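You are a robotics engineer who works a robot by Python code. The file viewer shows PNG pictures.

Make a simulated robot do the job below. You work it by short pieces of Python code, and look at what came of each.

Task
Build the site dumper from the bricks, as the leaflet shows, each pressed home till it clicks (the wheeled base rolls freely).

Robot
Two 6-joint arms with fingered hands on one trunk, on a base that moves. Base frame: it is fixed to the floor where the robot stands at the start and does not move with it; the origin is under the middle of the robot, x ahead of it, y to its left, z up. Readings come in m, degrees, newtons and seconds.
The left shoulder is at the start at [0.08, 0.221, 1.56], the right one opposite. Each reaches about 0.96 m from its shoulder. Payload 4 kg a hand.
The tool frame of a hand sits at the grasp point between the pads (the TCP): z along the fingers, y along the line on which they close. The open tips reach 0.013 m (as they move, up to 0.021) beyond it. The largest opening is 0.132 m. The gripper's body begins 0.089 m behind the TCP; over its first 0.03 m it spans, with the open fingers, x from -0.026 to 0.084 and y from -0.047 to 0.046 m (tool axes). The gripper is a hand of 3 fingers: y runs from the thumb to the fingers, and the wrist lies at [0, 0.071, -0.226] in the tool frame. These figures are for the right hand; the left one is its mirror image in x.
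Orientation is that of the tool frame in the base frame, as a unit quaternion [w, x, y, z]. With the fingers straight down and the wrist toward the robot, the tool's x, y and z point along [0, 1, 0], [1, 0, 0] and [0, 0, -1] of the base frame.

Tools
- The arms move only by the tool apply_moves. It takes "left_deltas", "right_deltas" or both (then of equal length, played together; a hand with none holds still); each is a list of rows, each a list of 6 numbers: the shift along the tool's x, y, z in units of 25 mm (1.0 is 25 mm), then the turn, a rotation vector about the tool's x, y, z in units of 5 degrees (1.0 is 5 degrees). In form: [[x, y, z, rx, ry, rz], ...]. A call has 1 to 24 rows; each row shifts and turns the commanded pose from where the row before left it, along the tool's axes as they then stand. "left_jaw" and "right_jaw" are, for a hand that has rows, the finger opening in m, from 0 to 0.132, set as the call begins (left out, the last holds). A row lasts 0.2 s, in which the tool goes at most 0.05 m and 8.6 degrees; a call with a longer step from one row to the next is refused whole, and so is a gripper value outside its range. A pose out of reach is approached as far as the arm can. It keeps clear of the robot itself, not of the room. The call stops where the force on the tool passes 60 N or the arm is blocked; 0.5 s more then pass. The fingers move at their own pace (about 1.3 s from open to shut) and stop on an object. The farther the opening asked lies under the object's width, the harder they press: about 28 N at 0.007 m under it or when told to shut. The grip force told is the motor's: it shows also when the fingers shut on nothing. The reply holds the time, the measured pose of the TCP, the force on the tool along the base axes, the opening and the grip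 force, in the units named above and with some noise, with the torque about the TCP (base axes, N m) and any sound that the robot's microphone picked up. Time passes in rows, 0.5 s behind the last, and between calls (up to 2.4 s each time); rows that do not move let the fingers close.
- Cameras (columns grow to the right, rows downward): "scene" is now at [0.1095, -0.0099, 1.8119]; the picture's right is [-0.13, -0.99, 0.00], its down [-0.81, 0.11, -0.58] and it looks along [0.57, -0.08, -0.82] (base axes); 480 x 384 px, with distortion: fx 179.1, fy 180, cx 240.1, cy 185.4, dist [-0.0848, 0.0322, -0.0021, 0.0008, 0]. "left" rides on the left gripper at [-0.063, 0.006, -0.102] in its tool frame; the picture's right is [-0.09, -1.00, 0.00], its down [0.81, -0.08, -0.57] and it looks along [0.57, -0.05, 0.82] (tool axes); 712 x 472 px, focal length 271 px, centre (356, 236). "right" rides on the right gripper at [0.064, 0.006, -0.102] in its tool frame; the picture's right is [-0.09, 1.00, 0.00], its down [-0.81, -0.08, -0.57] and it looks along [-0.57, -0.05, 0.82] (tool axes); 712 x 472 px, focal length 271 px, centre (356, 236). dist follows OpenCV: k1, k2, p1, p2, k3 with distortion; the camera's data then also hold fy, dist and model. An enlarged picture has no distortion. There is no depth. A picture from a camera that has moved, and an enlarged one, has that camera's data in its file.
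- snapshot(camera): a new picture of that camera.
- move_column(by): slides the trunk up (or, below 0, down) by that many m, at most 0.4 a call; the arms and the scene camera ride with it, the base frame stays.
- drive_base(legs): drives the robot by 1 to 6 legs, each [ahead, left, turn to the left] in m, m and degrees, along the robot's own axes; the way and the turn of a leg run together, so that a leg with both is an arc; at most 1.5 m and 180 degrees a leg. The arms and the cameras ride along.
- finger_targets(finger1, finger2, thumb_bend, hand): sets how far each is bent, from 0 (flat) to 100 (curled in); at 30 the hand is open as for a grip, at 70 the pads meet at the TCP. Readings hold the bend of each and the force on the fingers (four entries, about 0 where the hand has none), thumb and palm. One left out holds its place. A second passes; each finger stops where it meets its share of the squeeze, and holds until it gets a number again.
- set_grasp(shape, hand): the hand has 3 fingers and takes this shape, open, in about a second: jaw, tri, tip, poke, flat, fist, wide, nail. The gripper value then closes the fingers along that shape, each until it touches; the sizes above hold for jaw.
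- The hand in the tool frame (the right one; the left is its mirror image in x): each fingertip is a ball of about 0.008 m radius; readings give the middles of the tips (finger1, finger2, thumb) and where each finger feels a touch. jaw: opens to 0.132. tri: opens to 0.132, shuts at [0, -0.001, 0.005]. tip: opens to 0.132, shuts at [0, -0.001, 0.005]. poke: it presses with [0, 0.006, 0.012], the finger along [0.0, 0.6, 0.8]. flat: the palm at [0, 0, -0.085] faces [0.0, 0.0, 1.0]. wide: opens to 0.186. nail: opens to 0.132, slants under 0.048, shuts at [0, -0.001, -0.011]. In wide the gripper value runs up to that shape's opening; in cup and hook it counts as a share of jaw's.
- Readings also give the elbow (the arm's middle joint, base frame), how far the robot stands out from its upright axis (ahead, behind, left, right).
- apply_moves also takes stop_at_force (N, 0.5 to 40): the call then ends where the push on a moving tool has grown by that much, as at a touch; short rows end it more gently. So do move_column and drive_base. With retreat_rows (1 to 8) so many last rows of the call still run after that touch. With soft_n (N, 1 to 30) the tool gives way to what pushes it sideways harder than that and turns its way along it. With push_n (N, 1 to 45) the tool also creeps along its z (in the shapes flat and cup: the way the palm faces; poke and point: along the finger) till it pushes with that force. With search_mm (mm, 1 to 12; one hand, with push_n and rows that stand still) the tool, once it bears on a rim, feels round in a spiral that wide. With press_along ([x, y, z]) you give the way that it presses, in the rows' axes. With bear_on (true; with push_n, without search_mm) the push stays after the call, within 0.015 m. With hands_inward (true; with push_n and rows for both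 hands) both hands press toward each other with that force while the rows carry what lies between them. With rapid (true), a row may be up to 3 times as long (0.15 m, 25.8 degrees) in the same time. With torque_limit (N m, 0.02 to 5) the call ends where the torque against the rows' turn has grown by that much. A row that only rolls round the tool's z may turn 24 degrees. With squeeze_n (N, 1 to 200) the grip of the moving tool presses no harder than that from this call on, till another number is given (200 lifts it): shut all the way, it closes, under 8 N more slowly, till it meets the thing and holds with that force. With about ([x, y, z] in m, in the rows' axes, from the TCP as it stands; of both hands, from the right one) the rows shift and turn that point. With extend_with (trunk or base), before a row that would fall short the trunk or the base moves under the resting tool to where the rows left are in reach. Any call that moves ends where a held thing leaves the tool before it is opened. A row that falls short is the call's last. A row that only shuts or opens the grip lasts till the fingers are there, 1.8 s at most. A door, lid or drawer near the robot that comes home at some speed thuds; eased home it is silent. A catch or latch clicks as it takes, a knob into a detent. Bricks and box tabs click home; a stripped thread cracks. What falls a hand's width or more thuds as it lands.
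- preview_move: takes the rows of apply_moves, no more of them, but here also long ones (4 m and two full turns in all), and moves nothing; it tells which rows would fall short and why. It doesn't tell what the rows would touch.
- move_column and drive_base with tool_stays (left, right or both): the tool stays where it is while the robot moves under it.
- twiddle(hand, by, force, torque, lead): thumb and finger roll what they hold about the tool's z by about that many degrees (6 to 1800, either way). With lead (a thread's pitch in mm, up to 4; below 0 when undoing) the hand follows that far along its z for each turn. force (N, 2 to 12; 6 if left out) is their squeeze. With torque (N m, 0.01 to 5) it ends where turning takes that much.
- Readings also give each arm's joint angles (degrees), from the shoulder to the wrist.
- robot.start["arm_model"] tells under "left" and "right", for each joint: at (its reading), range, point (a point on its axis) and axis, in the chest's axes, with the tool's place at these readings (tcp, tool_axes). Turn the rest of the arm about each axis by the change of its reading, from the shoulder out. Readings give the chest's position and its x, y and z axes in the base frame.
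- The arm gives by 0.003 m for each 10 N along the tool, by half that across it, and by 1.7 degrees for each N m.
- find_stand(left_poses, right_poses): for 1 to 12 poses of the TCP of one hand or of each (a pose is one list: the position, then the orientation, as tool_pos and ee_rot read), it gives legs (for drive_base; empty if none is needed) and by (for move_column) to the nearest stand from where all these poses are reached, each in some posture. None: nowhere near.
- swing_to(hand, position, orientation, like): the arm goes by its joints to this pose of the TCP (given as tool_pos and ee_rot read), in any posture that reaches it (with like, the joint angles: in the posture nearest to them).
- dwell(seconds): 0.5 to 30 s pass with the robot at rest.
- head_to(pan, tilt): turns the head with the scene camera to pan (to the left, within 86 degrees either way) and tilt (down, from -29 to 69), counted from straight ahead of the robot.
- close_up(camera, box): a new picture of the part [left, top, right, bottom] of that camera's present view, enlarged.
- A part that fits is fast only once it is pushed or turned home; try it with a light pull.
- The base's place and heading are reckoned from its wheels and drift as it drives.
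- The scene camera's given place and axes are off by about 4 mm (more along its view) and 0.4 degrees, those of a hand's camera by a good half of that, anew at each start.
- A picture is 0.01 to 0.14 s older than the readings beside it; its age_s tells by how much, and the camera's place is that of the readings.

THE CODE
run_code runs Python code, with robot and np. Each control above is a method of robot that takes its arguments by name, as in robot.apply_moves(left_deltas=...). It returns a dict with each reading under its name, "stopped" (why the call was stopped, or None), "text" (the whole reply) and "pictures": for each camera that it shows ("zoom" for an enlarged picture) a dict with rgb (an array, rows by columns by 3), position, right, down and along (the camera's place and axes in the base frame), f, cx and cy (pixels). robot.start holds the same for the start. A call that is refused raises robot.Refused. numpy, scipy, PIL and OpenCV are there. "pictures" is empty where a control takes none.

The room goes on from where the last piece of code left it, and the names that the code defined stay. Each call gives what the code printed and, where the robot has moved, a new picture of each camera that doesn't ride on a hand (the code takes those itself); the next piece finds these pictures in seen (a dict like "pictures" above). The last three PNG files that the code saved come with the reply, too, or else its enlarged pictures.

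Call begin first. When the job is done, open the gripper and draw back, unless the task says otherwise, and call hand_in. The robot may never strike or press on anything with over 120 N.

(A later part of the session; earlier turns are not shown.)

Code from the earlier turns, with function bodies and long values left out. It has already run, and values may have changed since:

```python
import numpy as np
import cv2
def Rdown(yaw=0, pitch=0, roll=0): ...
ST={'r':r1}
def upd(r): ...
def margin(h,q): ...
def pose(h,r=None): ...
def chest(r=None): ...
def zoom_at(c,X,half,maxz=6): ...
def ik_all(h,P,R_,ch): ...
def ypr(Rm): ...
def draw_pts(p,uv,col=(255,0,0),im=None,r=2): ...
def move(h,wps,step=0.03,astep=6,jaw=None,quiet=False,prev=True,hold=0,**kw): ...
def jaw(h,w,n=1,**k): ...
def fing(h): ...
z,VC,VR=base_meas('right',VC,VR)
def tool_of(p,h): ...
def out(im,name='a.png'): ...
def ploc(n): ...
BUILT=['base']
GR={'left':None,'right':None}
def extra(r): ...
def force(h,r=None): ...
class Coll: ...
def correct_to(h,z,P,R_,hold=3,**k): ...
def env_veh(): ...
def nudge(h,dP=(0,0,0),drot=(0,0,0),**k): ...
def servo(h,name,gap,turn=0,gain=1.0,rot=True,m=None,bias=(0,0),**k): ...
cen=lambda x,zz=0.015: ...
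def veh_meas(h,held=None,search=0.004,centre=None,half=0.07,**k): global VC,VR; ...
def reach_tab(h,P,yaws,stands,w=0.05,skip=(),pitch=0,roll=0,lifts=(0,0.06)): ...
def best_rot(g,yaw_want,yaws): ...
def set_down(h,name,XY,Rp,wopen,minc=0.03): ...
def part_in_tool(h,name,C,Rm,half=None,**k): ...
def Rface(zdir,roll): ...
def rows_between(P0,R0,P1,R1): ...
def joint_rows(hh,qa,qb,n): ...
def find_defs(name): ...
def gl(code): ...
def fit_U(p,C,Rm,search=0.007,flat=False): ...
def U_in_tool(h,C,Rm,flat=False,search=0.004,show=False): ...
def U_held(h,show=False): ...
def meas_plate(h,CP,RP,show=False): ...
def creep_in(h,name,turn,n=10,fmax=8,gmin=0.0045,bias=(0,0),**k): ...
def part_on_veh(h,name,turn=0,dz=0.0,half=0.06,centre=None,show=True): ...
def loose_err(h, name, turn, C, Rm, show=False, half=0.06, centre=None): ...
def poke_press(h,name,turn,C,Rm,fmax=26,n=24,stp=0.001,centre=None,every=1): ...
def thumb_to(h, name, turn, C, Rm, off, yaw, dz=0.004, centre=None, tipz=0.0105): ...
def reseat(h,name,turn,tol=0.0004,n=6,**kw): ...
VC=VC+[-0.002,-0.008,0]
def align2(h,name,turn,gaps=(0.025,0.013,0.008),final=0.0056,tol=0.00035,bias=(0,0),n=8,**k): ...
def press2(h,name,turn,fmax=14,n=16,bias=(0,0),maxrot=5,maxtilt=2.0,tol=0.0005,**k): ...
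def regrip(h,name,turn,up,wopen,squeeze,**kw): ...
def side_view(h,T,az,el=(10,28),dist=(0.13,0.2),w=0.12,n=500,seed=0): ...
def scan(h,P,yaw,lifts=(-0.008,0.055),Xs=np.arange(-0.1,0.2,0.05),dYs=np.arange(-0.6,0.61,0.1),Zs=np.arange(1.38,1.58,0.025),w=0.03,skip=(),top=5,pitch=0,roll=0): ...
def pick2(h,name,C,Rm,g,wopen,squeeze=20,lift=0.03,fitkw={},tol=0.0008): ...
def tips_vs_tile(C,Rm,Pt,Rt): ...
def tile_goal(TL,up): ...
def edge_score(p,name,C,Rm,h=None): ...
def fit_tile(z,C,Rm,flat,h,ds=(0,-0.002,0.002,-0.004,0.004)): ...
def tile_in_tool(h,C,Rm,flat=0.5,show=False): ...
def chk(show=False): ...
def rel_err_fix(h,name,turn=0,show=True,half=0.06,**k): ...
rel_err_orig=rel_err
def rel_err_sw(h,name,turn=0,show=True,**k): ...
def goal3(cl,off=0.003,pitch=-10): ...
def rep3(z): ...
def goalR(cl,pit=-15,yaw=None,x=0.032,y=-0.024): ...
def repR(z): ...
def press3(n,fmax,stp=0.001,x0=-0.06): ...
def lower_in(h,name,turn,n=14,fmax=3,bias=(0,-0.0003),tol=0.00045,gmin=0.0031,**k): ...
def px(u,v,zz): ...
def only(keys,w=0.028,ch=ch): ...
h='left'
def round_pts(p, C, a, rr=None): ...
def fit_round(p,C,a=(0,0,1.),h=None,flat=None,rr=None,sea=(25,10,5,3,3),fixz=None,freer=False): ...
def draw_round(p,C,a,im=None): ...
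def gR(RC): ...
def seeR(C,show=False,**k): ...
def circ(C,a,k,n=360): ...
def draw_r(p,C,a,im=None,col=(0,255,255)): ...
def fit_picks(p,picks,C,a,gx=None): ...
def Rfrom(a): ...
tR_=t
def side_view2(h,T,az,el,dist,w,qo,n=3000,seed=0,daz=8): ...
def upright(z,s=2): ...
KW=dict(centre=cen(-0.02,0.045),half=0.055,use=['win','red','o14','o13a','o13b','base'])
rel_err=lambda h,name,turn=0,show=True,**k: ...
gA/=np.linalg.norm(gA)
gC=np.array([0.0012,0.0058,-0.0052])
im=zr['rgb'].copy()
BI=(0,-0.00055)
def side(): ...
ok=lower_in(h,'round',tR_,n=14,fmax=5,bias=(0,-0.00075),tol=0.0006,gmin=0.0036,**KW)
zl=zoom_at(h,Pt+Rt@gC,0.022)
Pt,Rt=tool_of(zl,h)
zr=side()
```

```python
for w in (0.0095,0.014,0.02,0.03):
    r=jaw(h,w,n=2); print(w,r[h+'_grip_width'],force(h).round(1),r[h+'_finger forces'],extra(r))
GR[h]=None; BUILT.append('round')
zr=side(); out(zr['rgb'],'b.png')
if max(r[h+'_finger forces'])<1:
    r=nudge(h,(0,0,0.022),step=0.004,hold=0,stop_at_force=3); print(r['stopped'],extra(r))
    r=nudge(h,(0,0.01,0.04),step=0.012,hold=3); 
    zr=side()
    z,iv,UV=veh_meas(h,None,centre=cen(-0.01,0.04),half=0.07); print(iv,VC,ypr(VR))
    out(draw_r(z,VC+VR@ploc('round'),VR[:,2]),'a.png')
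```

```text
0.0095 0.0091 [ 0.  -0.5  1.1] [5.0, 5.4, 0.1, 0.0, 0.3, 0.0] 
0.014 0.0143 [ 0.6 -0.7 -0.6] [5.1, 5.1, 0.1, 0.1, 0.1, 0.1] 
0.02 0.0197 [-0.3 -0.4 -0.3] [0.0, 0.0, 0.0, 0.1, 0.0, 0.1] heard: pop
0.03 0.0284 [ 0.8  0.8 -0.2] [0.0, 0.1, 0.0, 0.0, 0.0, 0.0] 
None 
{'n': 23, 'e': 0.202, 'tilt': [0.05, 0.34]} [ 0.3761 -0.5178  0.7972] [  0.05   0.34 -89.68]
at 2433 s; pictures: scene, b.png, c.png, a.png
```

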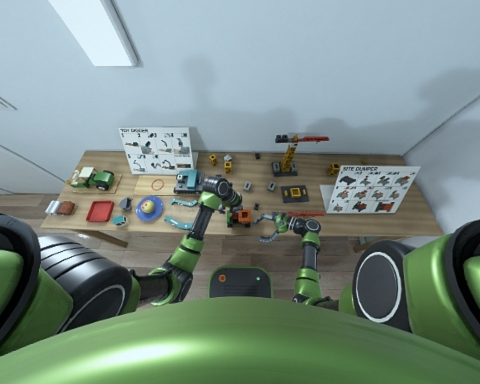

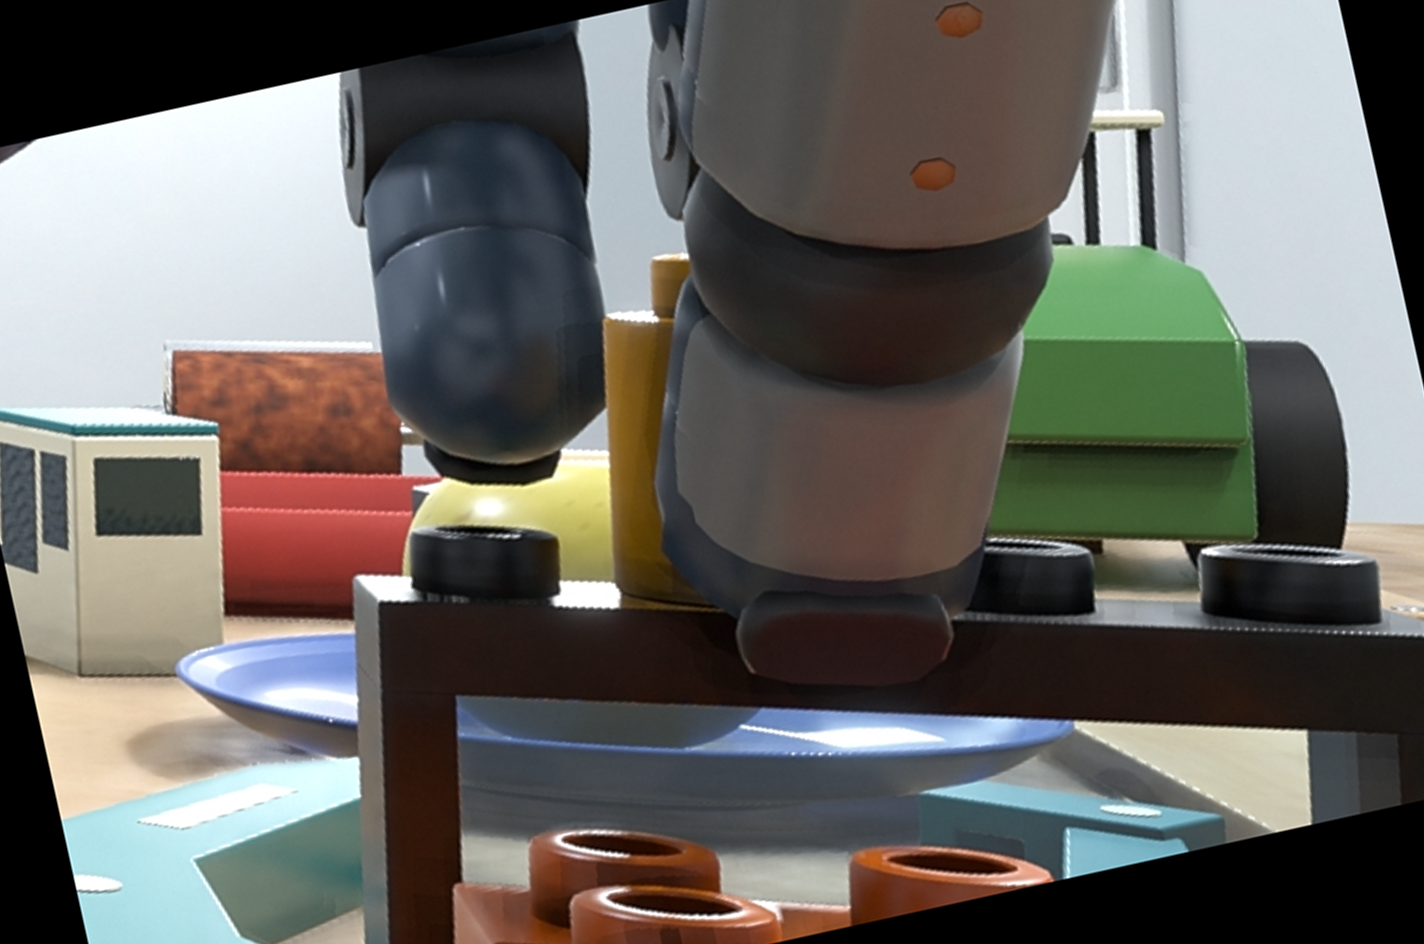

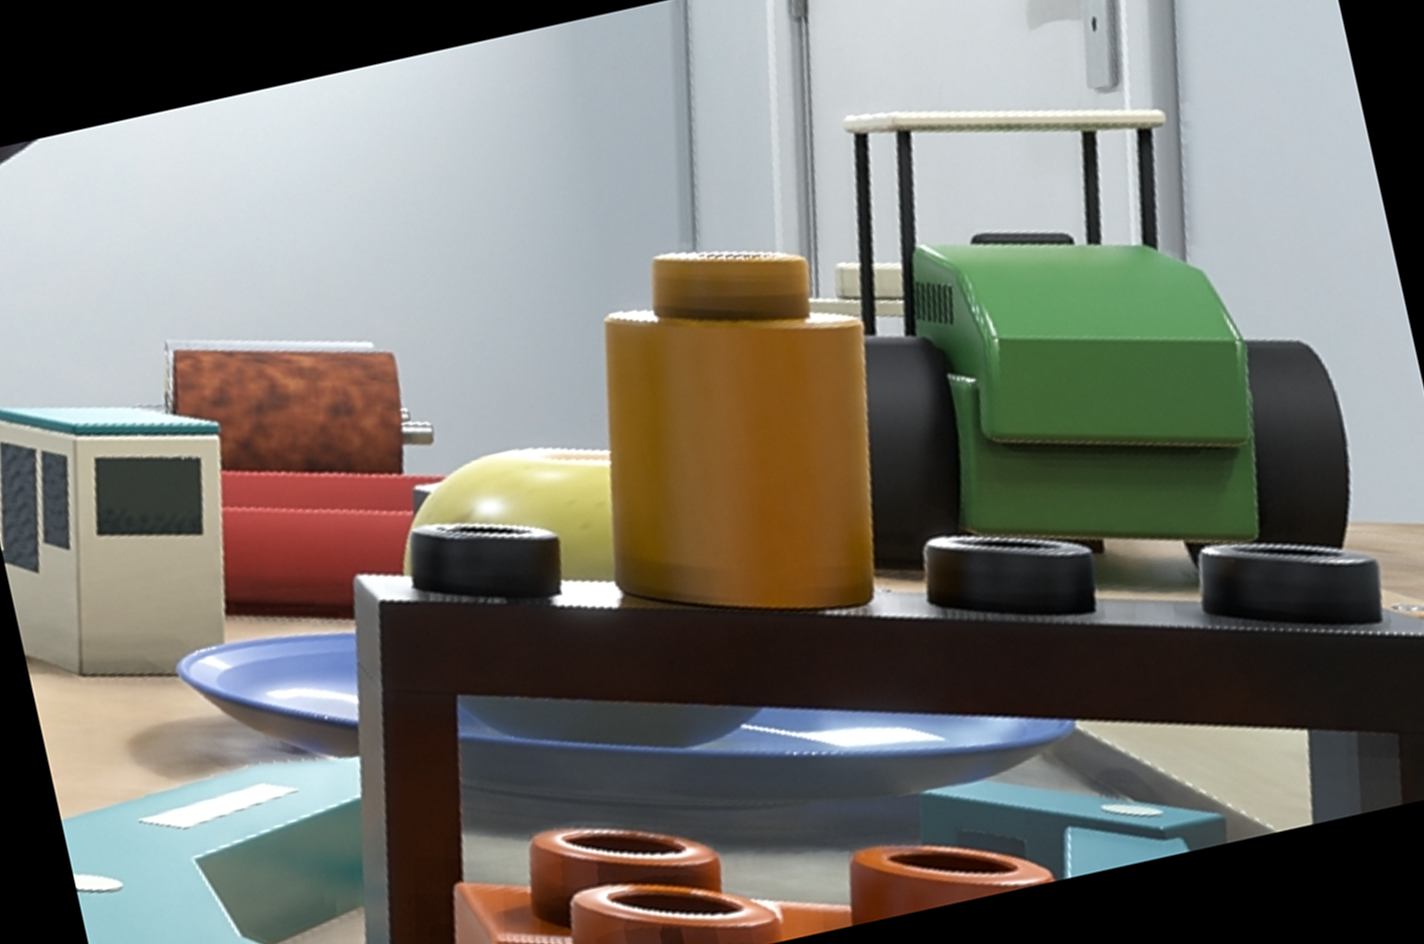

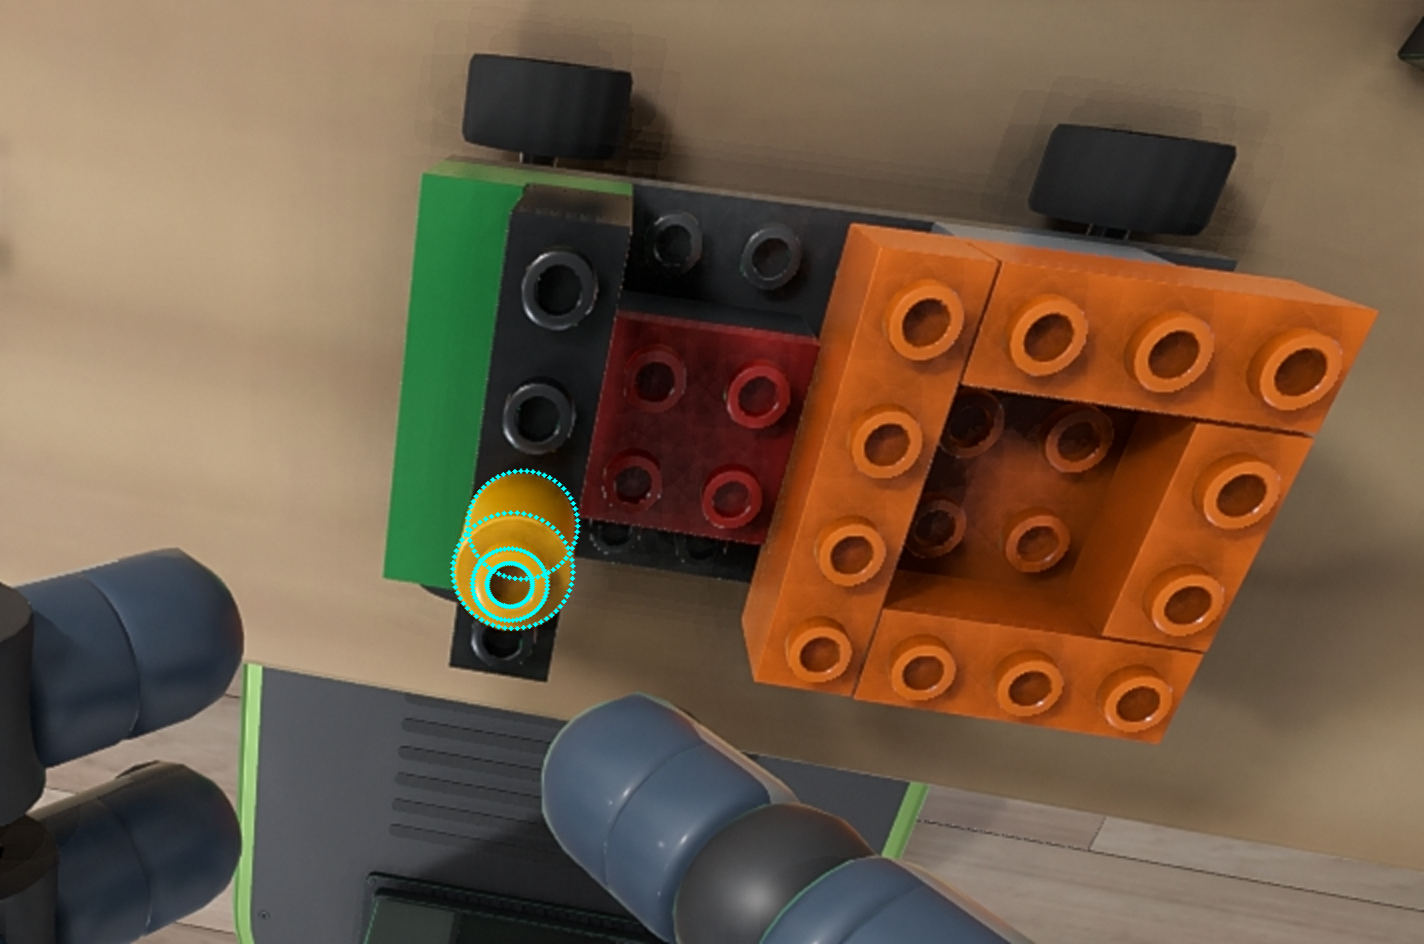

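```python
env_veh()
r=jaw(h,0.04,n=2,squeeze_n=200)
tpL=np.mean([np.array(upd(robot.dwell(seconds=0.5))[h+'_fingertips']) for _ in range(3)],0); tL=tpL[2]; print(tpL)
def goalL(cl,pit=-20,dx=0.0,dy=0.0):
    Rg=Rdown(ypr(VR)[2]+180,pit); return VC+VR@(ploc('round')+[dx,dy,0.0078+cl])-Rg@tL,Rg
def repL(z):
    Pt,Rt=tool_of(z,h); X=(Pt+Rt@tL-VC)@VR-ploc('round'); print('   thumb vs stud',(X*1000).round(2).tolist(),'veh',VC,ypr(VR)); return X
Pg,Rg=goalL(0.0); q=ik_all(h,Pg,Rg,chest()); print(q.round(0),margin(h,q),Coll(h,0.04,('v_round',))(q,True))
Pg,Rg=goalL(0.03); r=move(h,[(Pg,Rg)],step=0.01,astep=4,hold=3,stop_at_force=3)
KW=dict(centre=cen(-0.02,0.045),half=0.06,use=['win','red','o14','o13a','o13b','base'])
for cl in (0.012,0.005,0.003):
    z,iv,UV=veh_meas(h,None,**KW); repL(z); print(iv)
    Pg,Rg=goalL(cl); r=correct_to(h,z,Pg,Rg,step=0.004,stop_at_force=2)
    if r['stopped']: print(r['stopped']); break
z,iv,UV=veh_meas(h,None,**KW); repL(z); out(draw_pts(z,(UV+0.5)*2-0.5,(255,0,0),draw_r(z,VC+VR@ploc('round'),VR[:,2]),3))
def side(dz=0.006):
    zr=upright(zoom_at('right',VC+VR@ploc('round')-[0,0,dz],0.02)); out(zr['rgb'],'c.png'); return zr
zr=side()
```

```text
[[-0.0121  0.0286  0.0053]
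 [ 0.0113  0.0275  0.0052]
 [-0.0001 -0.0293  0.004 ]]
[  0.  -5.   0.  93.  60. -89.  89.] 25.91093441697656 (0.018, 'v_win', 'tip', 0.103, 0.205)
t=2438.1 stop=None
 left P=[ 0.3691 -0.4496  0.9056] F=[-0.9  0.3  0.6] M=[-0.01  0.02  0.02] w=0.0385 g=0.1 q=[0.3, -5.7, 0.0, 99.2, 60.1, -91.7, 93.2]
   thumb vs stud [1.13, 0.7, 37.94] veh [ 0.3772 -0.5166  0.7976] [  0.06   0.31 -89.59]
{'n': 14, 'e': 0.152, 'tilt': [0.06, 0.31]}
   thumb vs stud [0.38, 0.52, 20.49] veh [ 0.3773 -0.5167  0.7976] [  0.06   0.12 -89.51]
{'n': 14, 'e': 0.159, 'tilt': [0.06, 0.12]}
   thumb vs stud [-1.41, 0.25, 13.06] veh [ 0.3762 -0.5172  0.7971] [  0.1    0.21 -89.62]
{'n': 13, 'e': 0.127, 'tilt': [0.1, 0.21]}
   thumb vs stud [0.71, 0.21, 10.57] veh [ 0.3764 -0.5177  0.7964] [  0.03   0.11 -89.52]
at 2442 s; pictures: scene, a.png, c.png
```

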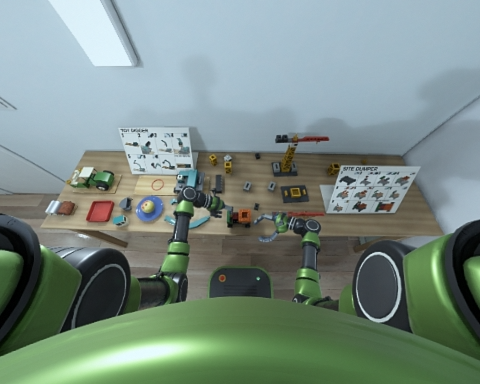

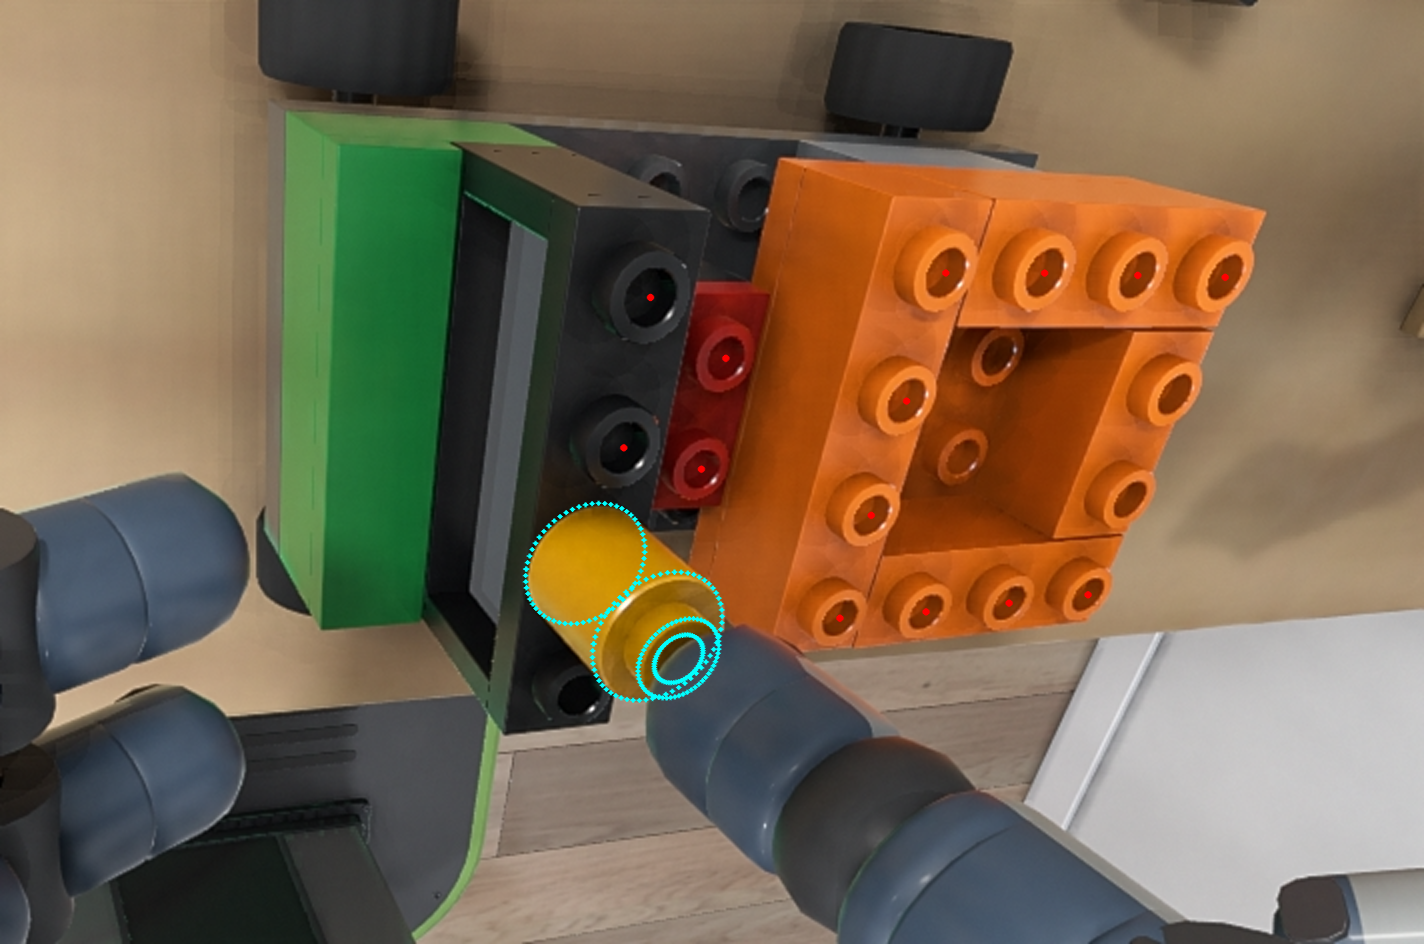

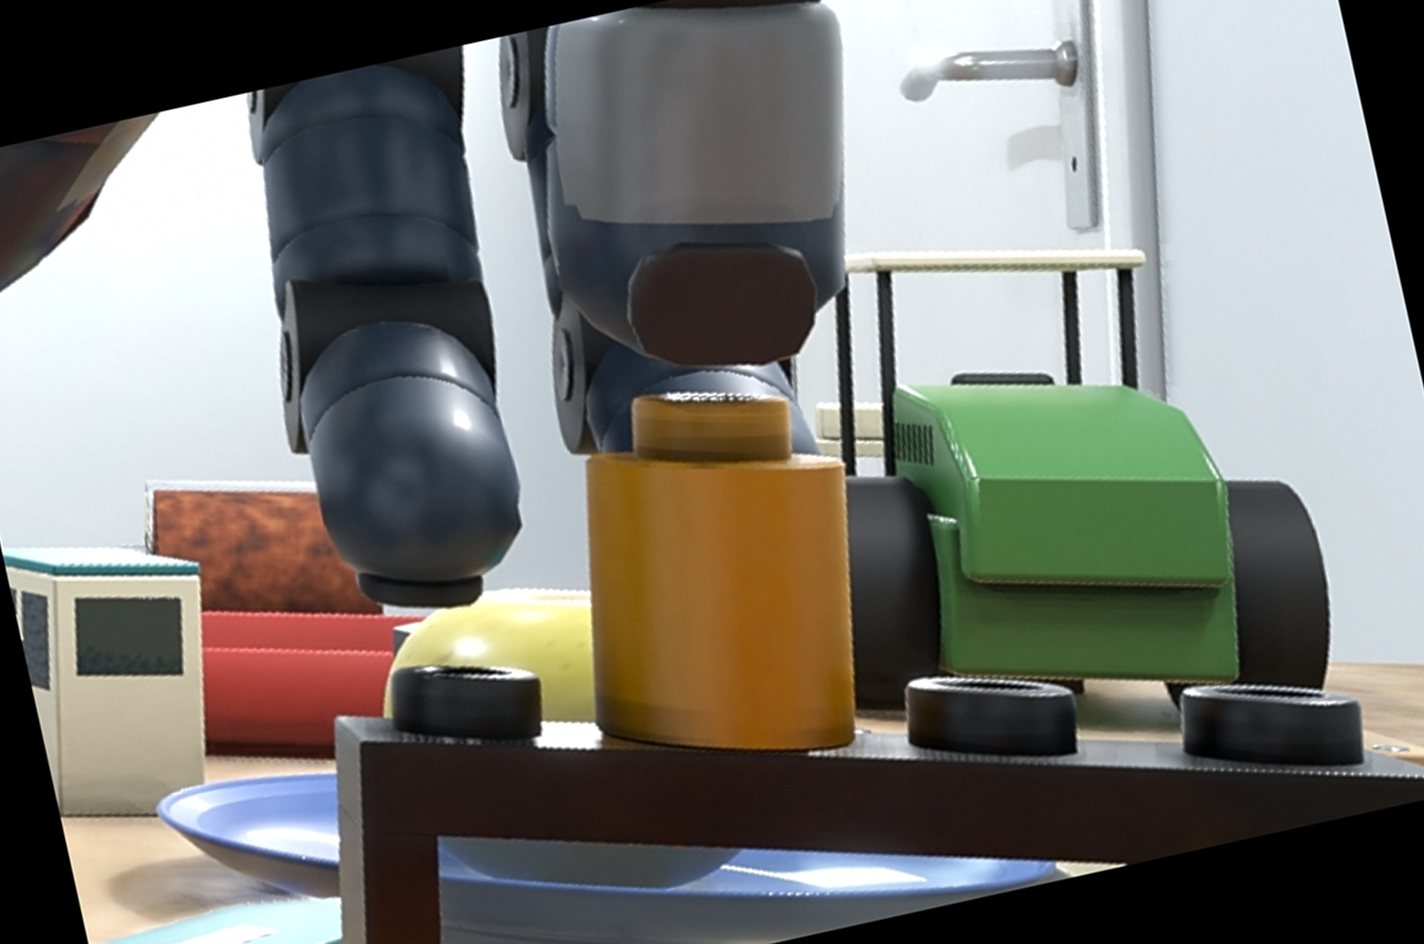

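```python
def pressL(n,fmax,stp=0.0008,tgt=(0,0.001)):
    heard=[]
    z,iv,UV=veh_meas(h,None,**KW); X=repL(z); F=force(h)
    for i in range(n):
        le=X[:2]-np.array(tgt); d=np.array([0,0,-stp])
        if F[2]<1.2 and X[2]>0.0082 and np.linalg.norm(le)>0.0006: d=VR@np.r_[-le*0.6,0]; d[2]=0
        elif F[2]>2 and abs(F[0])>1.2: d[0]=np.clip(F[0]*0.0002,-0.0005,0.0005)
        r=nudge(h,d,hold=3); F=force(h); print(i,(d*1000).round(1),F.round(1),extra(r),r[h+'_finger forces'][4],r.get(h+'_touch'),end=' ')
        z,iv,UV=veh_meas(h,None,**KW); X=repL(z)
        if 'heard' in r['text']: heard.append(extra(r))
        if F[2]>fmax or heard or iv['n']<4 or np.abs(ypr(VR)[:2]).max()>1.5 or np.linalg.norm(X[:2]-tgt)>0.0028: break
    out(draw_pts(z,(UV+0.5)*2-0.5,(255,0,0),draw_r(z,VC+VR@ploc('round'),VR[:,2]),3)); side()
    return heard
print(pressL(20,6))
```

```text
thumb vs stud [0.7, 0.23, 10.59] veh [ 0.3764 -0.5177  0.7963] [  0.04   0.11 -89.51]
0 [0.5 0.4 0. ] [0.5 0.8 0.4]  0.1 None    thumb vs stud [-0.24, 0.06, 10.96] veh [ 0.3765 -0.5174  0.7975] [  0.04   0.11 -89.63]
1 [ 0.6 -0.1  0. ] [-0.1 -0.2 -0.7]  0.0 None    thumb vs stud [-0.09, 0.93, 11.27] veh [ 0.376  -0.5173  0.7978] [  0.03   0.35 -89.52]
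2 [ 0.   0.  -0.8] [ 0.1 -0.2 -0.3]  0.1 None    thumb vs stud [-0.1, 0.88, 10.53] veh [ 0.3758 -0.5176  0.797 ] [  0.03   0.2  -89.55]
3 [ 0.   0.  -0.8] [-0.5  0.3  0.8]  0.0 None    thumb vs stud [-0.04, 0.72, 9.45] veh [ 0.3762 -0.517   0.7967] [  0.02   0.26 -89.58]
4 [ 0.   0.  -0.8] [-0.1  0.6 -0.3]  0.0 None    thumb vs stud [0.08, 1.6, 8.74] veh [ 0.3768 -0.5174  0.7976] [  0.04   0.1  -89.54]
5 [-0.4  0.   0. ] [-0.2 -0.3 -0.1]  0.0 None    thumb vs stud [1.1, 0.46, 8.65] veh [ 0.3787 -0.5186  0.7976] [  0.02   0.09 -89.51]
6 [0.3 0.7 0. ] [ 0.7 -0.6  0.3]  0.0 None    thumb vs stud [1.02, 0.54, 8.69] veh [ 0.3787 -0.5187  0.7975] [  0.01   0.08 -89.51]
7 [0.3 0.6 0. ] [0.3 1.  0.6]  0.0 None    thumb vs stud [-0.85, 1.44, 8.95] veh [ 0.3758 -0.5168  0.7964] [  0.16   0.19 -89.5 ]
8 [-0.3 -0.5  0. ] [-0.2 -0.2 -0.1]  0.1 None    thumb vs stud [-0.85, 0.35, 9.52] veh [ 0.3769 -0.5178  0.7975] [  0.16   0.24 -89.56]
9 [ 0.4 -0.5  0. ] [0.2 0.3 0.4]  0.0 None    thumb vs stud [0.27, 1.26, 8.91] veh [ 0.3762 -0.5174  0.7979] [  0.08   0.28 -89.62]
10 [ 0.   0.  -0.8] [-0.6  0.1  0.2]  0.0 None    thumb vs stud [0.28, 1.21, 8.41] veh [ 0.3762 -0.5169  0.7966] [  0.16   0.21 -89.59]
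11 [ 0.   0.  -0.8] [-0.2  0.5  0.9]  1.1 [None, None, [0.0, -0.0264, 0.0126]]    thumb vs stud [0.14, 1.27, 7.16] veh [ 0.3769 -0.5165  0.7967] [  0.08   0.24 -89.5 ]
12 [ 0.   0.  -0.8] [-0.2 -0.2  1.4]  1.8 [None, None, [0.0002, -0.0269, 0.0115]]    thumb vs stud [-0.74, 1.32, 6.42] veh [ 0.3762 -0.5187  0.7971] [ -0.06   0.04 -89.68]
13 [ 0.   0.  -0.8] [ 0.3 -1.2  2.4]  3.7 [None, None, [0.0004, -0.0262, 0.0104]]    thumb vs stud [-0.0, 1.4, 6.14] veh [ 0.3763 -0.518   0.797 ] [ -0.05   0.05 -89.69]
14 [ 0.   0.  -0.8] [-0.7 -0.1  4.2]  4.5 [None, None, [0.0003, -0.0271, 0.011]]    thumb vs stud [-1.19, 1.5, 6.29] veh [ 0.3777 -0.5182  0.7961] [  0.14   0.15 -89.6 ]
15 [ 0.   0.  -0.8] [-0.5 -0.5  6.8]  5.8 [None, None, [0.0, -0.0263, 0.0101]]    thumb vs stud [-1.35, 1.56, 5.77] veh [ 0.377  -0.5184  0.7973] [  0.16   0.1  -89.55]
[]
at 2458 s; pictures: scene, a.png, c.png
```

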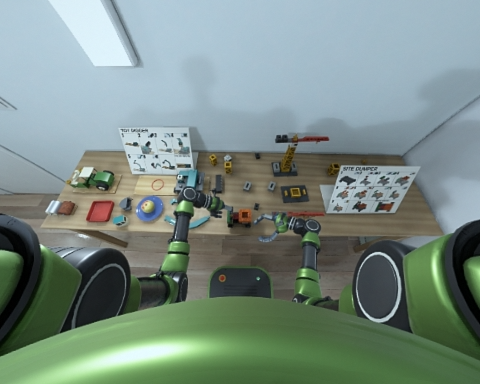

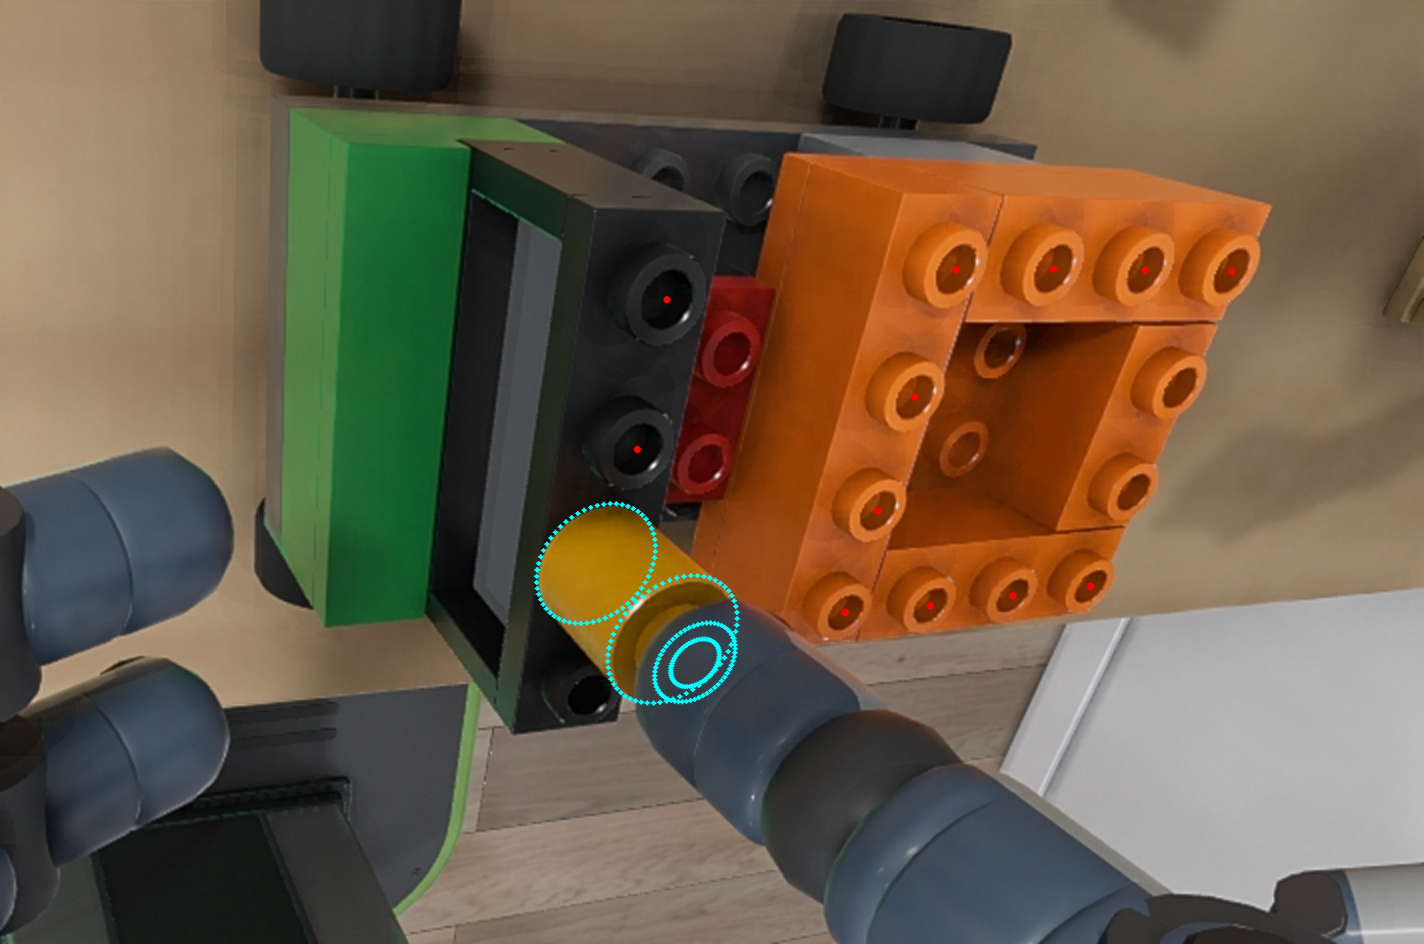

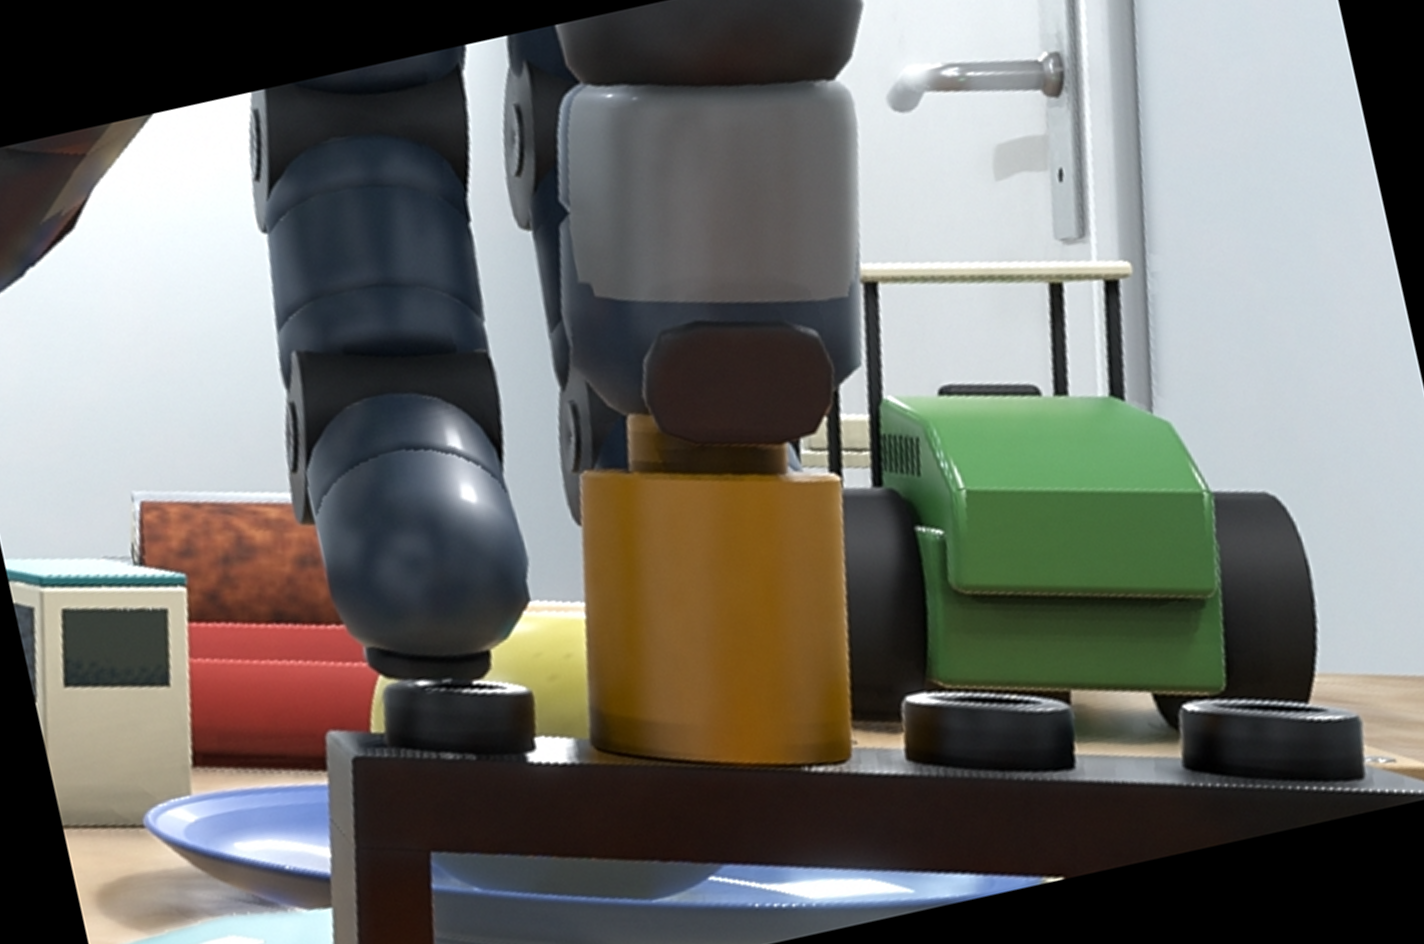

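```python
print(pressL(14,14.5,stp=0.0007,tgt=(-0.0005,0.001)))
```

```text
thumb vs stud [-1.34, 1.53, 5.72] veh [ 0.377  -0.5184  0.7973] [  0.15   0.11 -89.56]
0 [ 0.   0.  -0.7] [-0.4 -0.7  7.2]  8.3 [None, None, [-0.0005, -0.0272, 0.0089]]    thumb vs stud [-0.67, 1.63, 5.4] veh [ 0.3763 -0.5192  0.7974] [  0.07   0.12 -89.59]
1 [ 0.   0.  -0.7] [-0.2 -0.2  8.3]  8.3 [None, None, [0.0, -0.0261, 0.0097]]    thumb vs stud [-0.68, 1.63, 5.4] veh [ 0.3762 -0.5191  0.7974] [  0.09   0.14 -89.57]
2 [ 0.   0.  -0.7] [-0.5  0.5  7.9]  8.9 [None, None, [0.0006, -0.0271, 0.0102]]    thumb vs stud [-0.25, 1.68, 5.5] veh [ 0.3762 -0.5189  0.7974] [  0.06   0.11 -89.57]
3 [ 0.   0.  -0.7] [-0.1 -0.1 10.5]  10.8 [None, None, [0.0006, -0.0262, 0.011]]    thumb vs stud [-0.28, 1.35, 5.11] veh [ 0.3757 -0.5174  0.7971] [  0.17   0.31 -89.61]
4 [ 0.   0.  -0.7] [-0.5 -0.3 12.8]  12.7 [None, None, [0.0006, -0.0284, 0.0101]]    thumb vs stud [-1.7, 1.56, 4.97] veh [ 0.3757 -0.5191  0.7972] [  0.12   0.25 -89.62]
5 [ 0.   0.  -0.7] [-0.9 -0.5 16.3]  15.1 [None, None, [0.0003, -0.0257, 0.0091]]    thumb vs stud [-0.41, 1.75, 4.86] veh [ 0.3757 -0.518   0.797 ] [  0.12   0.22 -89.62]
[]
at 2465 s; pictures: scene, a.png, c.png
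```

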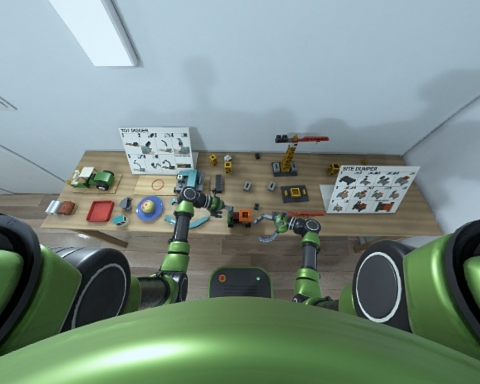

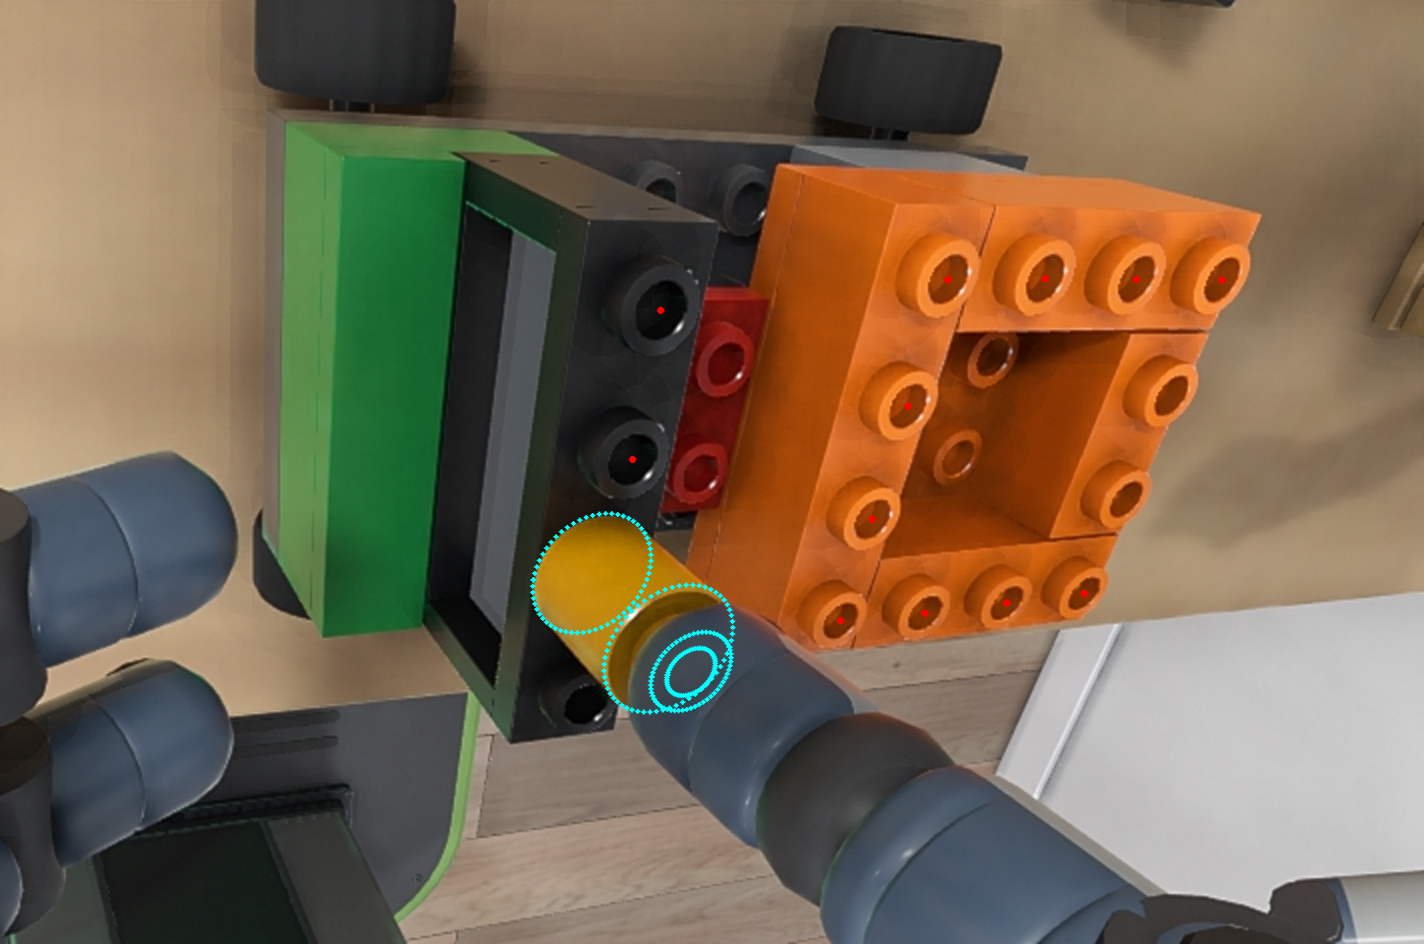

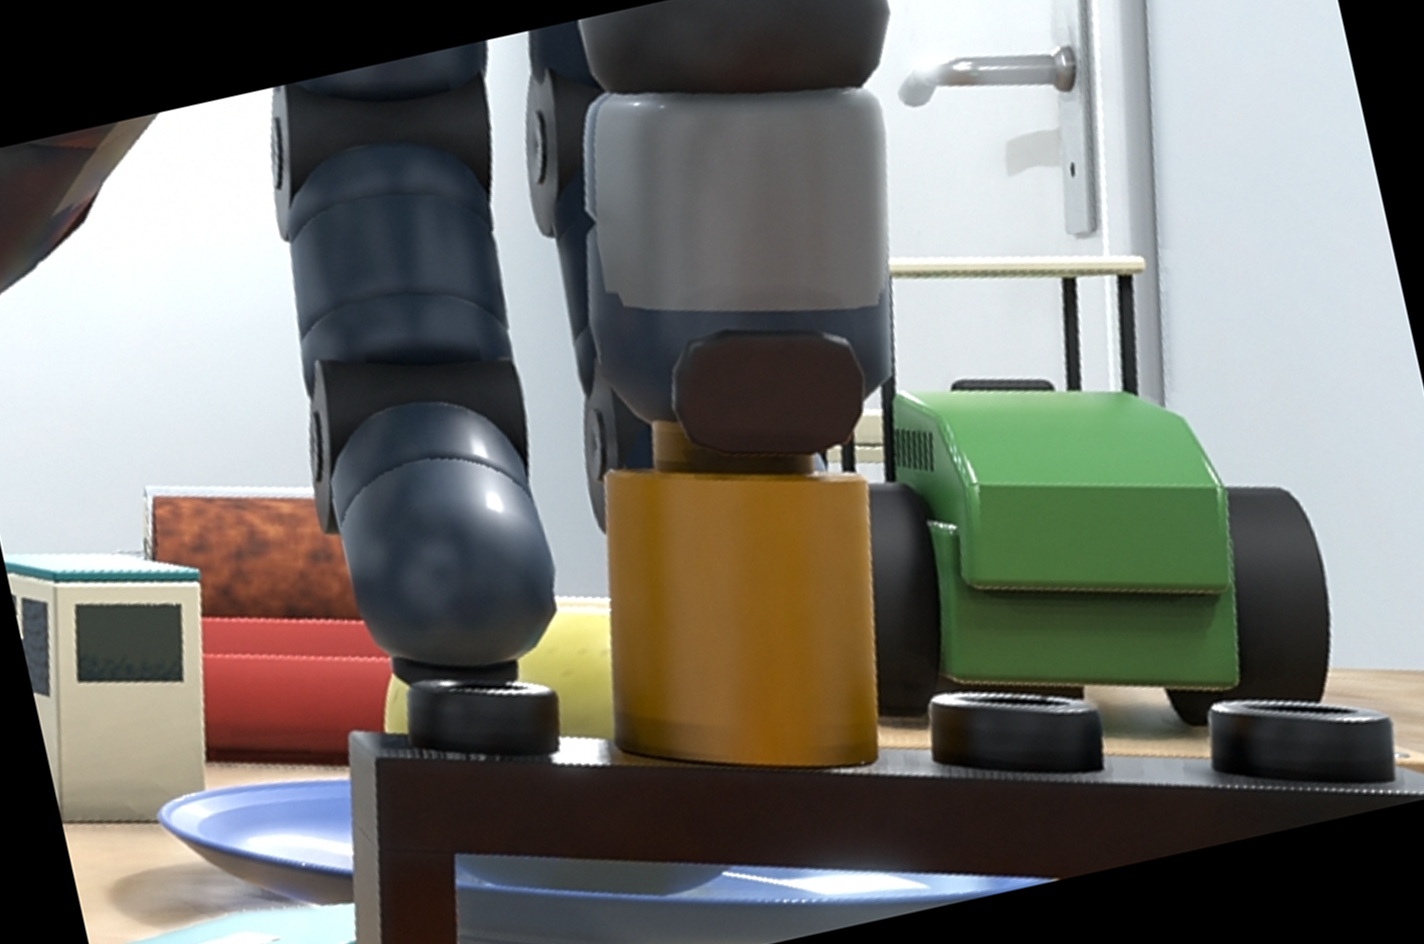

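```python
for k in range(12):
    F=force(h)
    if F[2]<1.0 and ST['r'][h+'_finger forces'][4]<0.5: break
    r=nudge(h,(0,0,0.001),hold=1); print(force(h).round(1),extra(r),end=' ')
r=nudge(h,(0,0,0.008),step=0.002,hold=1); print(extra(r))
r=nudge(h,(0,0.0,0.03),step=0.01,hold=3); print(extra(r))
zr=side(0.015)
z,iv,UV=veh_meas(h,None,**KW); print(iv,VC,ypr(VR)); env_veh()
T=VC+VR@np.array([-0.04,0.032,0.016])
qo=[np.array(ST['r']['right_joint angles'])]
svL=side_view2('left',T,0,(3,22),(0.12,0.2),0.06,qo,n=6000,daz=25,seed=2)
T2=VC+VR@np.array([-0.04,-0.032,0.016])
svL2=side_view2('left',T2,170,(3,22),(0.12,0.22),0.06,qo,n=6000,daz=25,seed=2)
```

```text
[ 0.2  0.3 13.8]  [ 0.4  0.6 11.2]  [-0.4  0.2 10.1]  [-0.8  0.3  8.8]  [-0.6 -0.   5.9]  [-0.3  0.4  4.4]  [ 0.2 -0.1  2.8]  [-0.2 -0.1  1.2]  [0.7 0.4 1.1]  [ 0.1 -0.2  0.1]  

{'n': 14, 'e': 0.162, 'tilt': [0.13, 0.18]} [ 0.377  -0.5165  0.7974] [  0.13   0.18 -89.56]
left 0.19 [ 0.422 -0.528  0.824] (23, (-0.014, 'v_win', 'finger', 0.107, 0.285), 22, 0.123)
left 0.9 [ 0.297 -0.423  0.824] (23, (0.022, 'v_tile', 'tip', 0.095, 0.018), 21, 0.17)
left 0.85 [ 0.32  -0.407  0.825] (33, (0.014, 'v_tile', 'tip', 0.107, 0.026), 21, 0.155)
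left 0.74 [ 0.293 -0.408  0.828] (25, (0.021, 'boom', 'tip', 0.109, 0.012), 21, 0.176)
at 2474 s; pictures: scene, c.png
```

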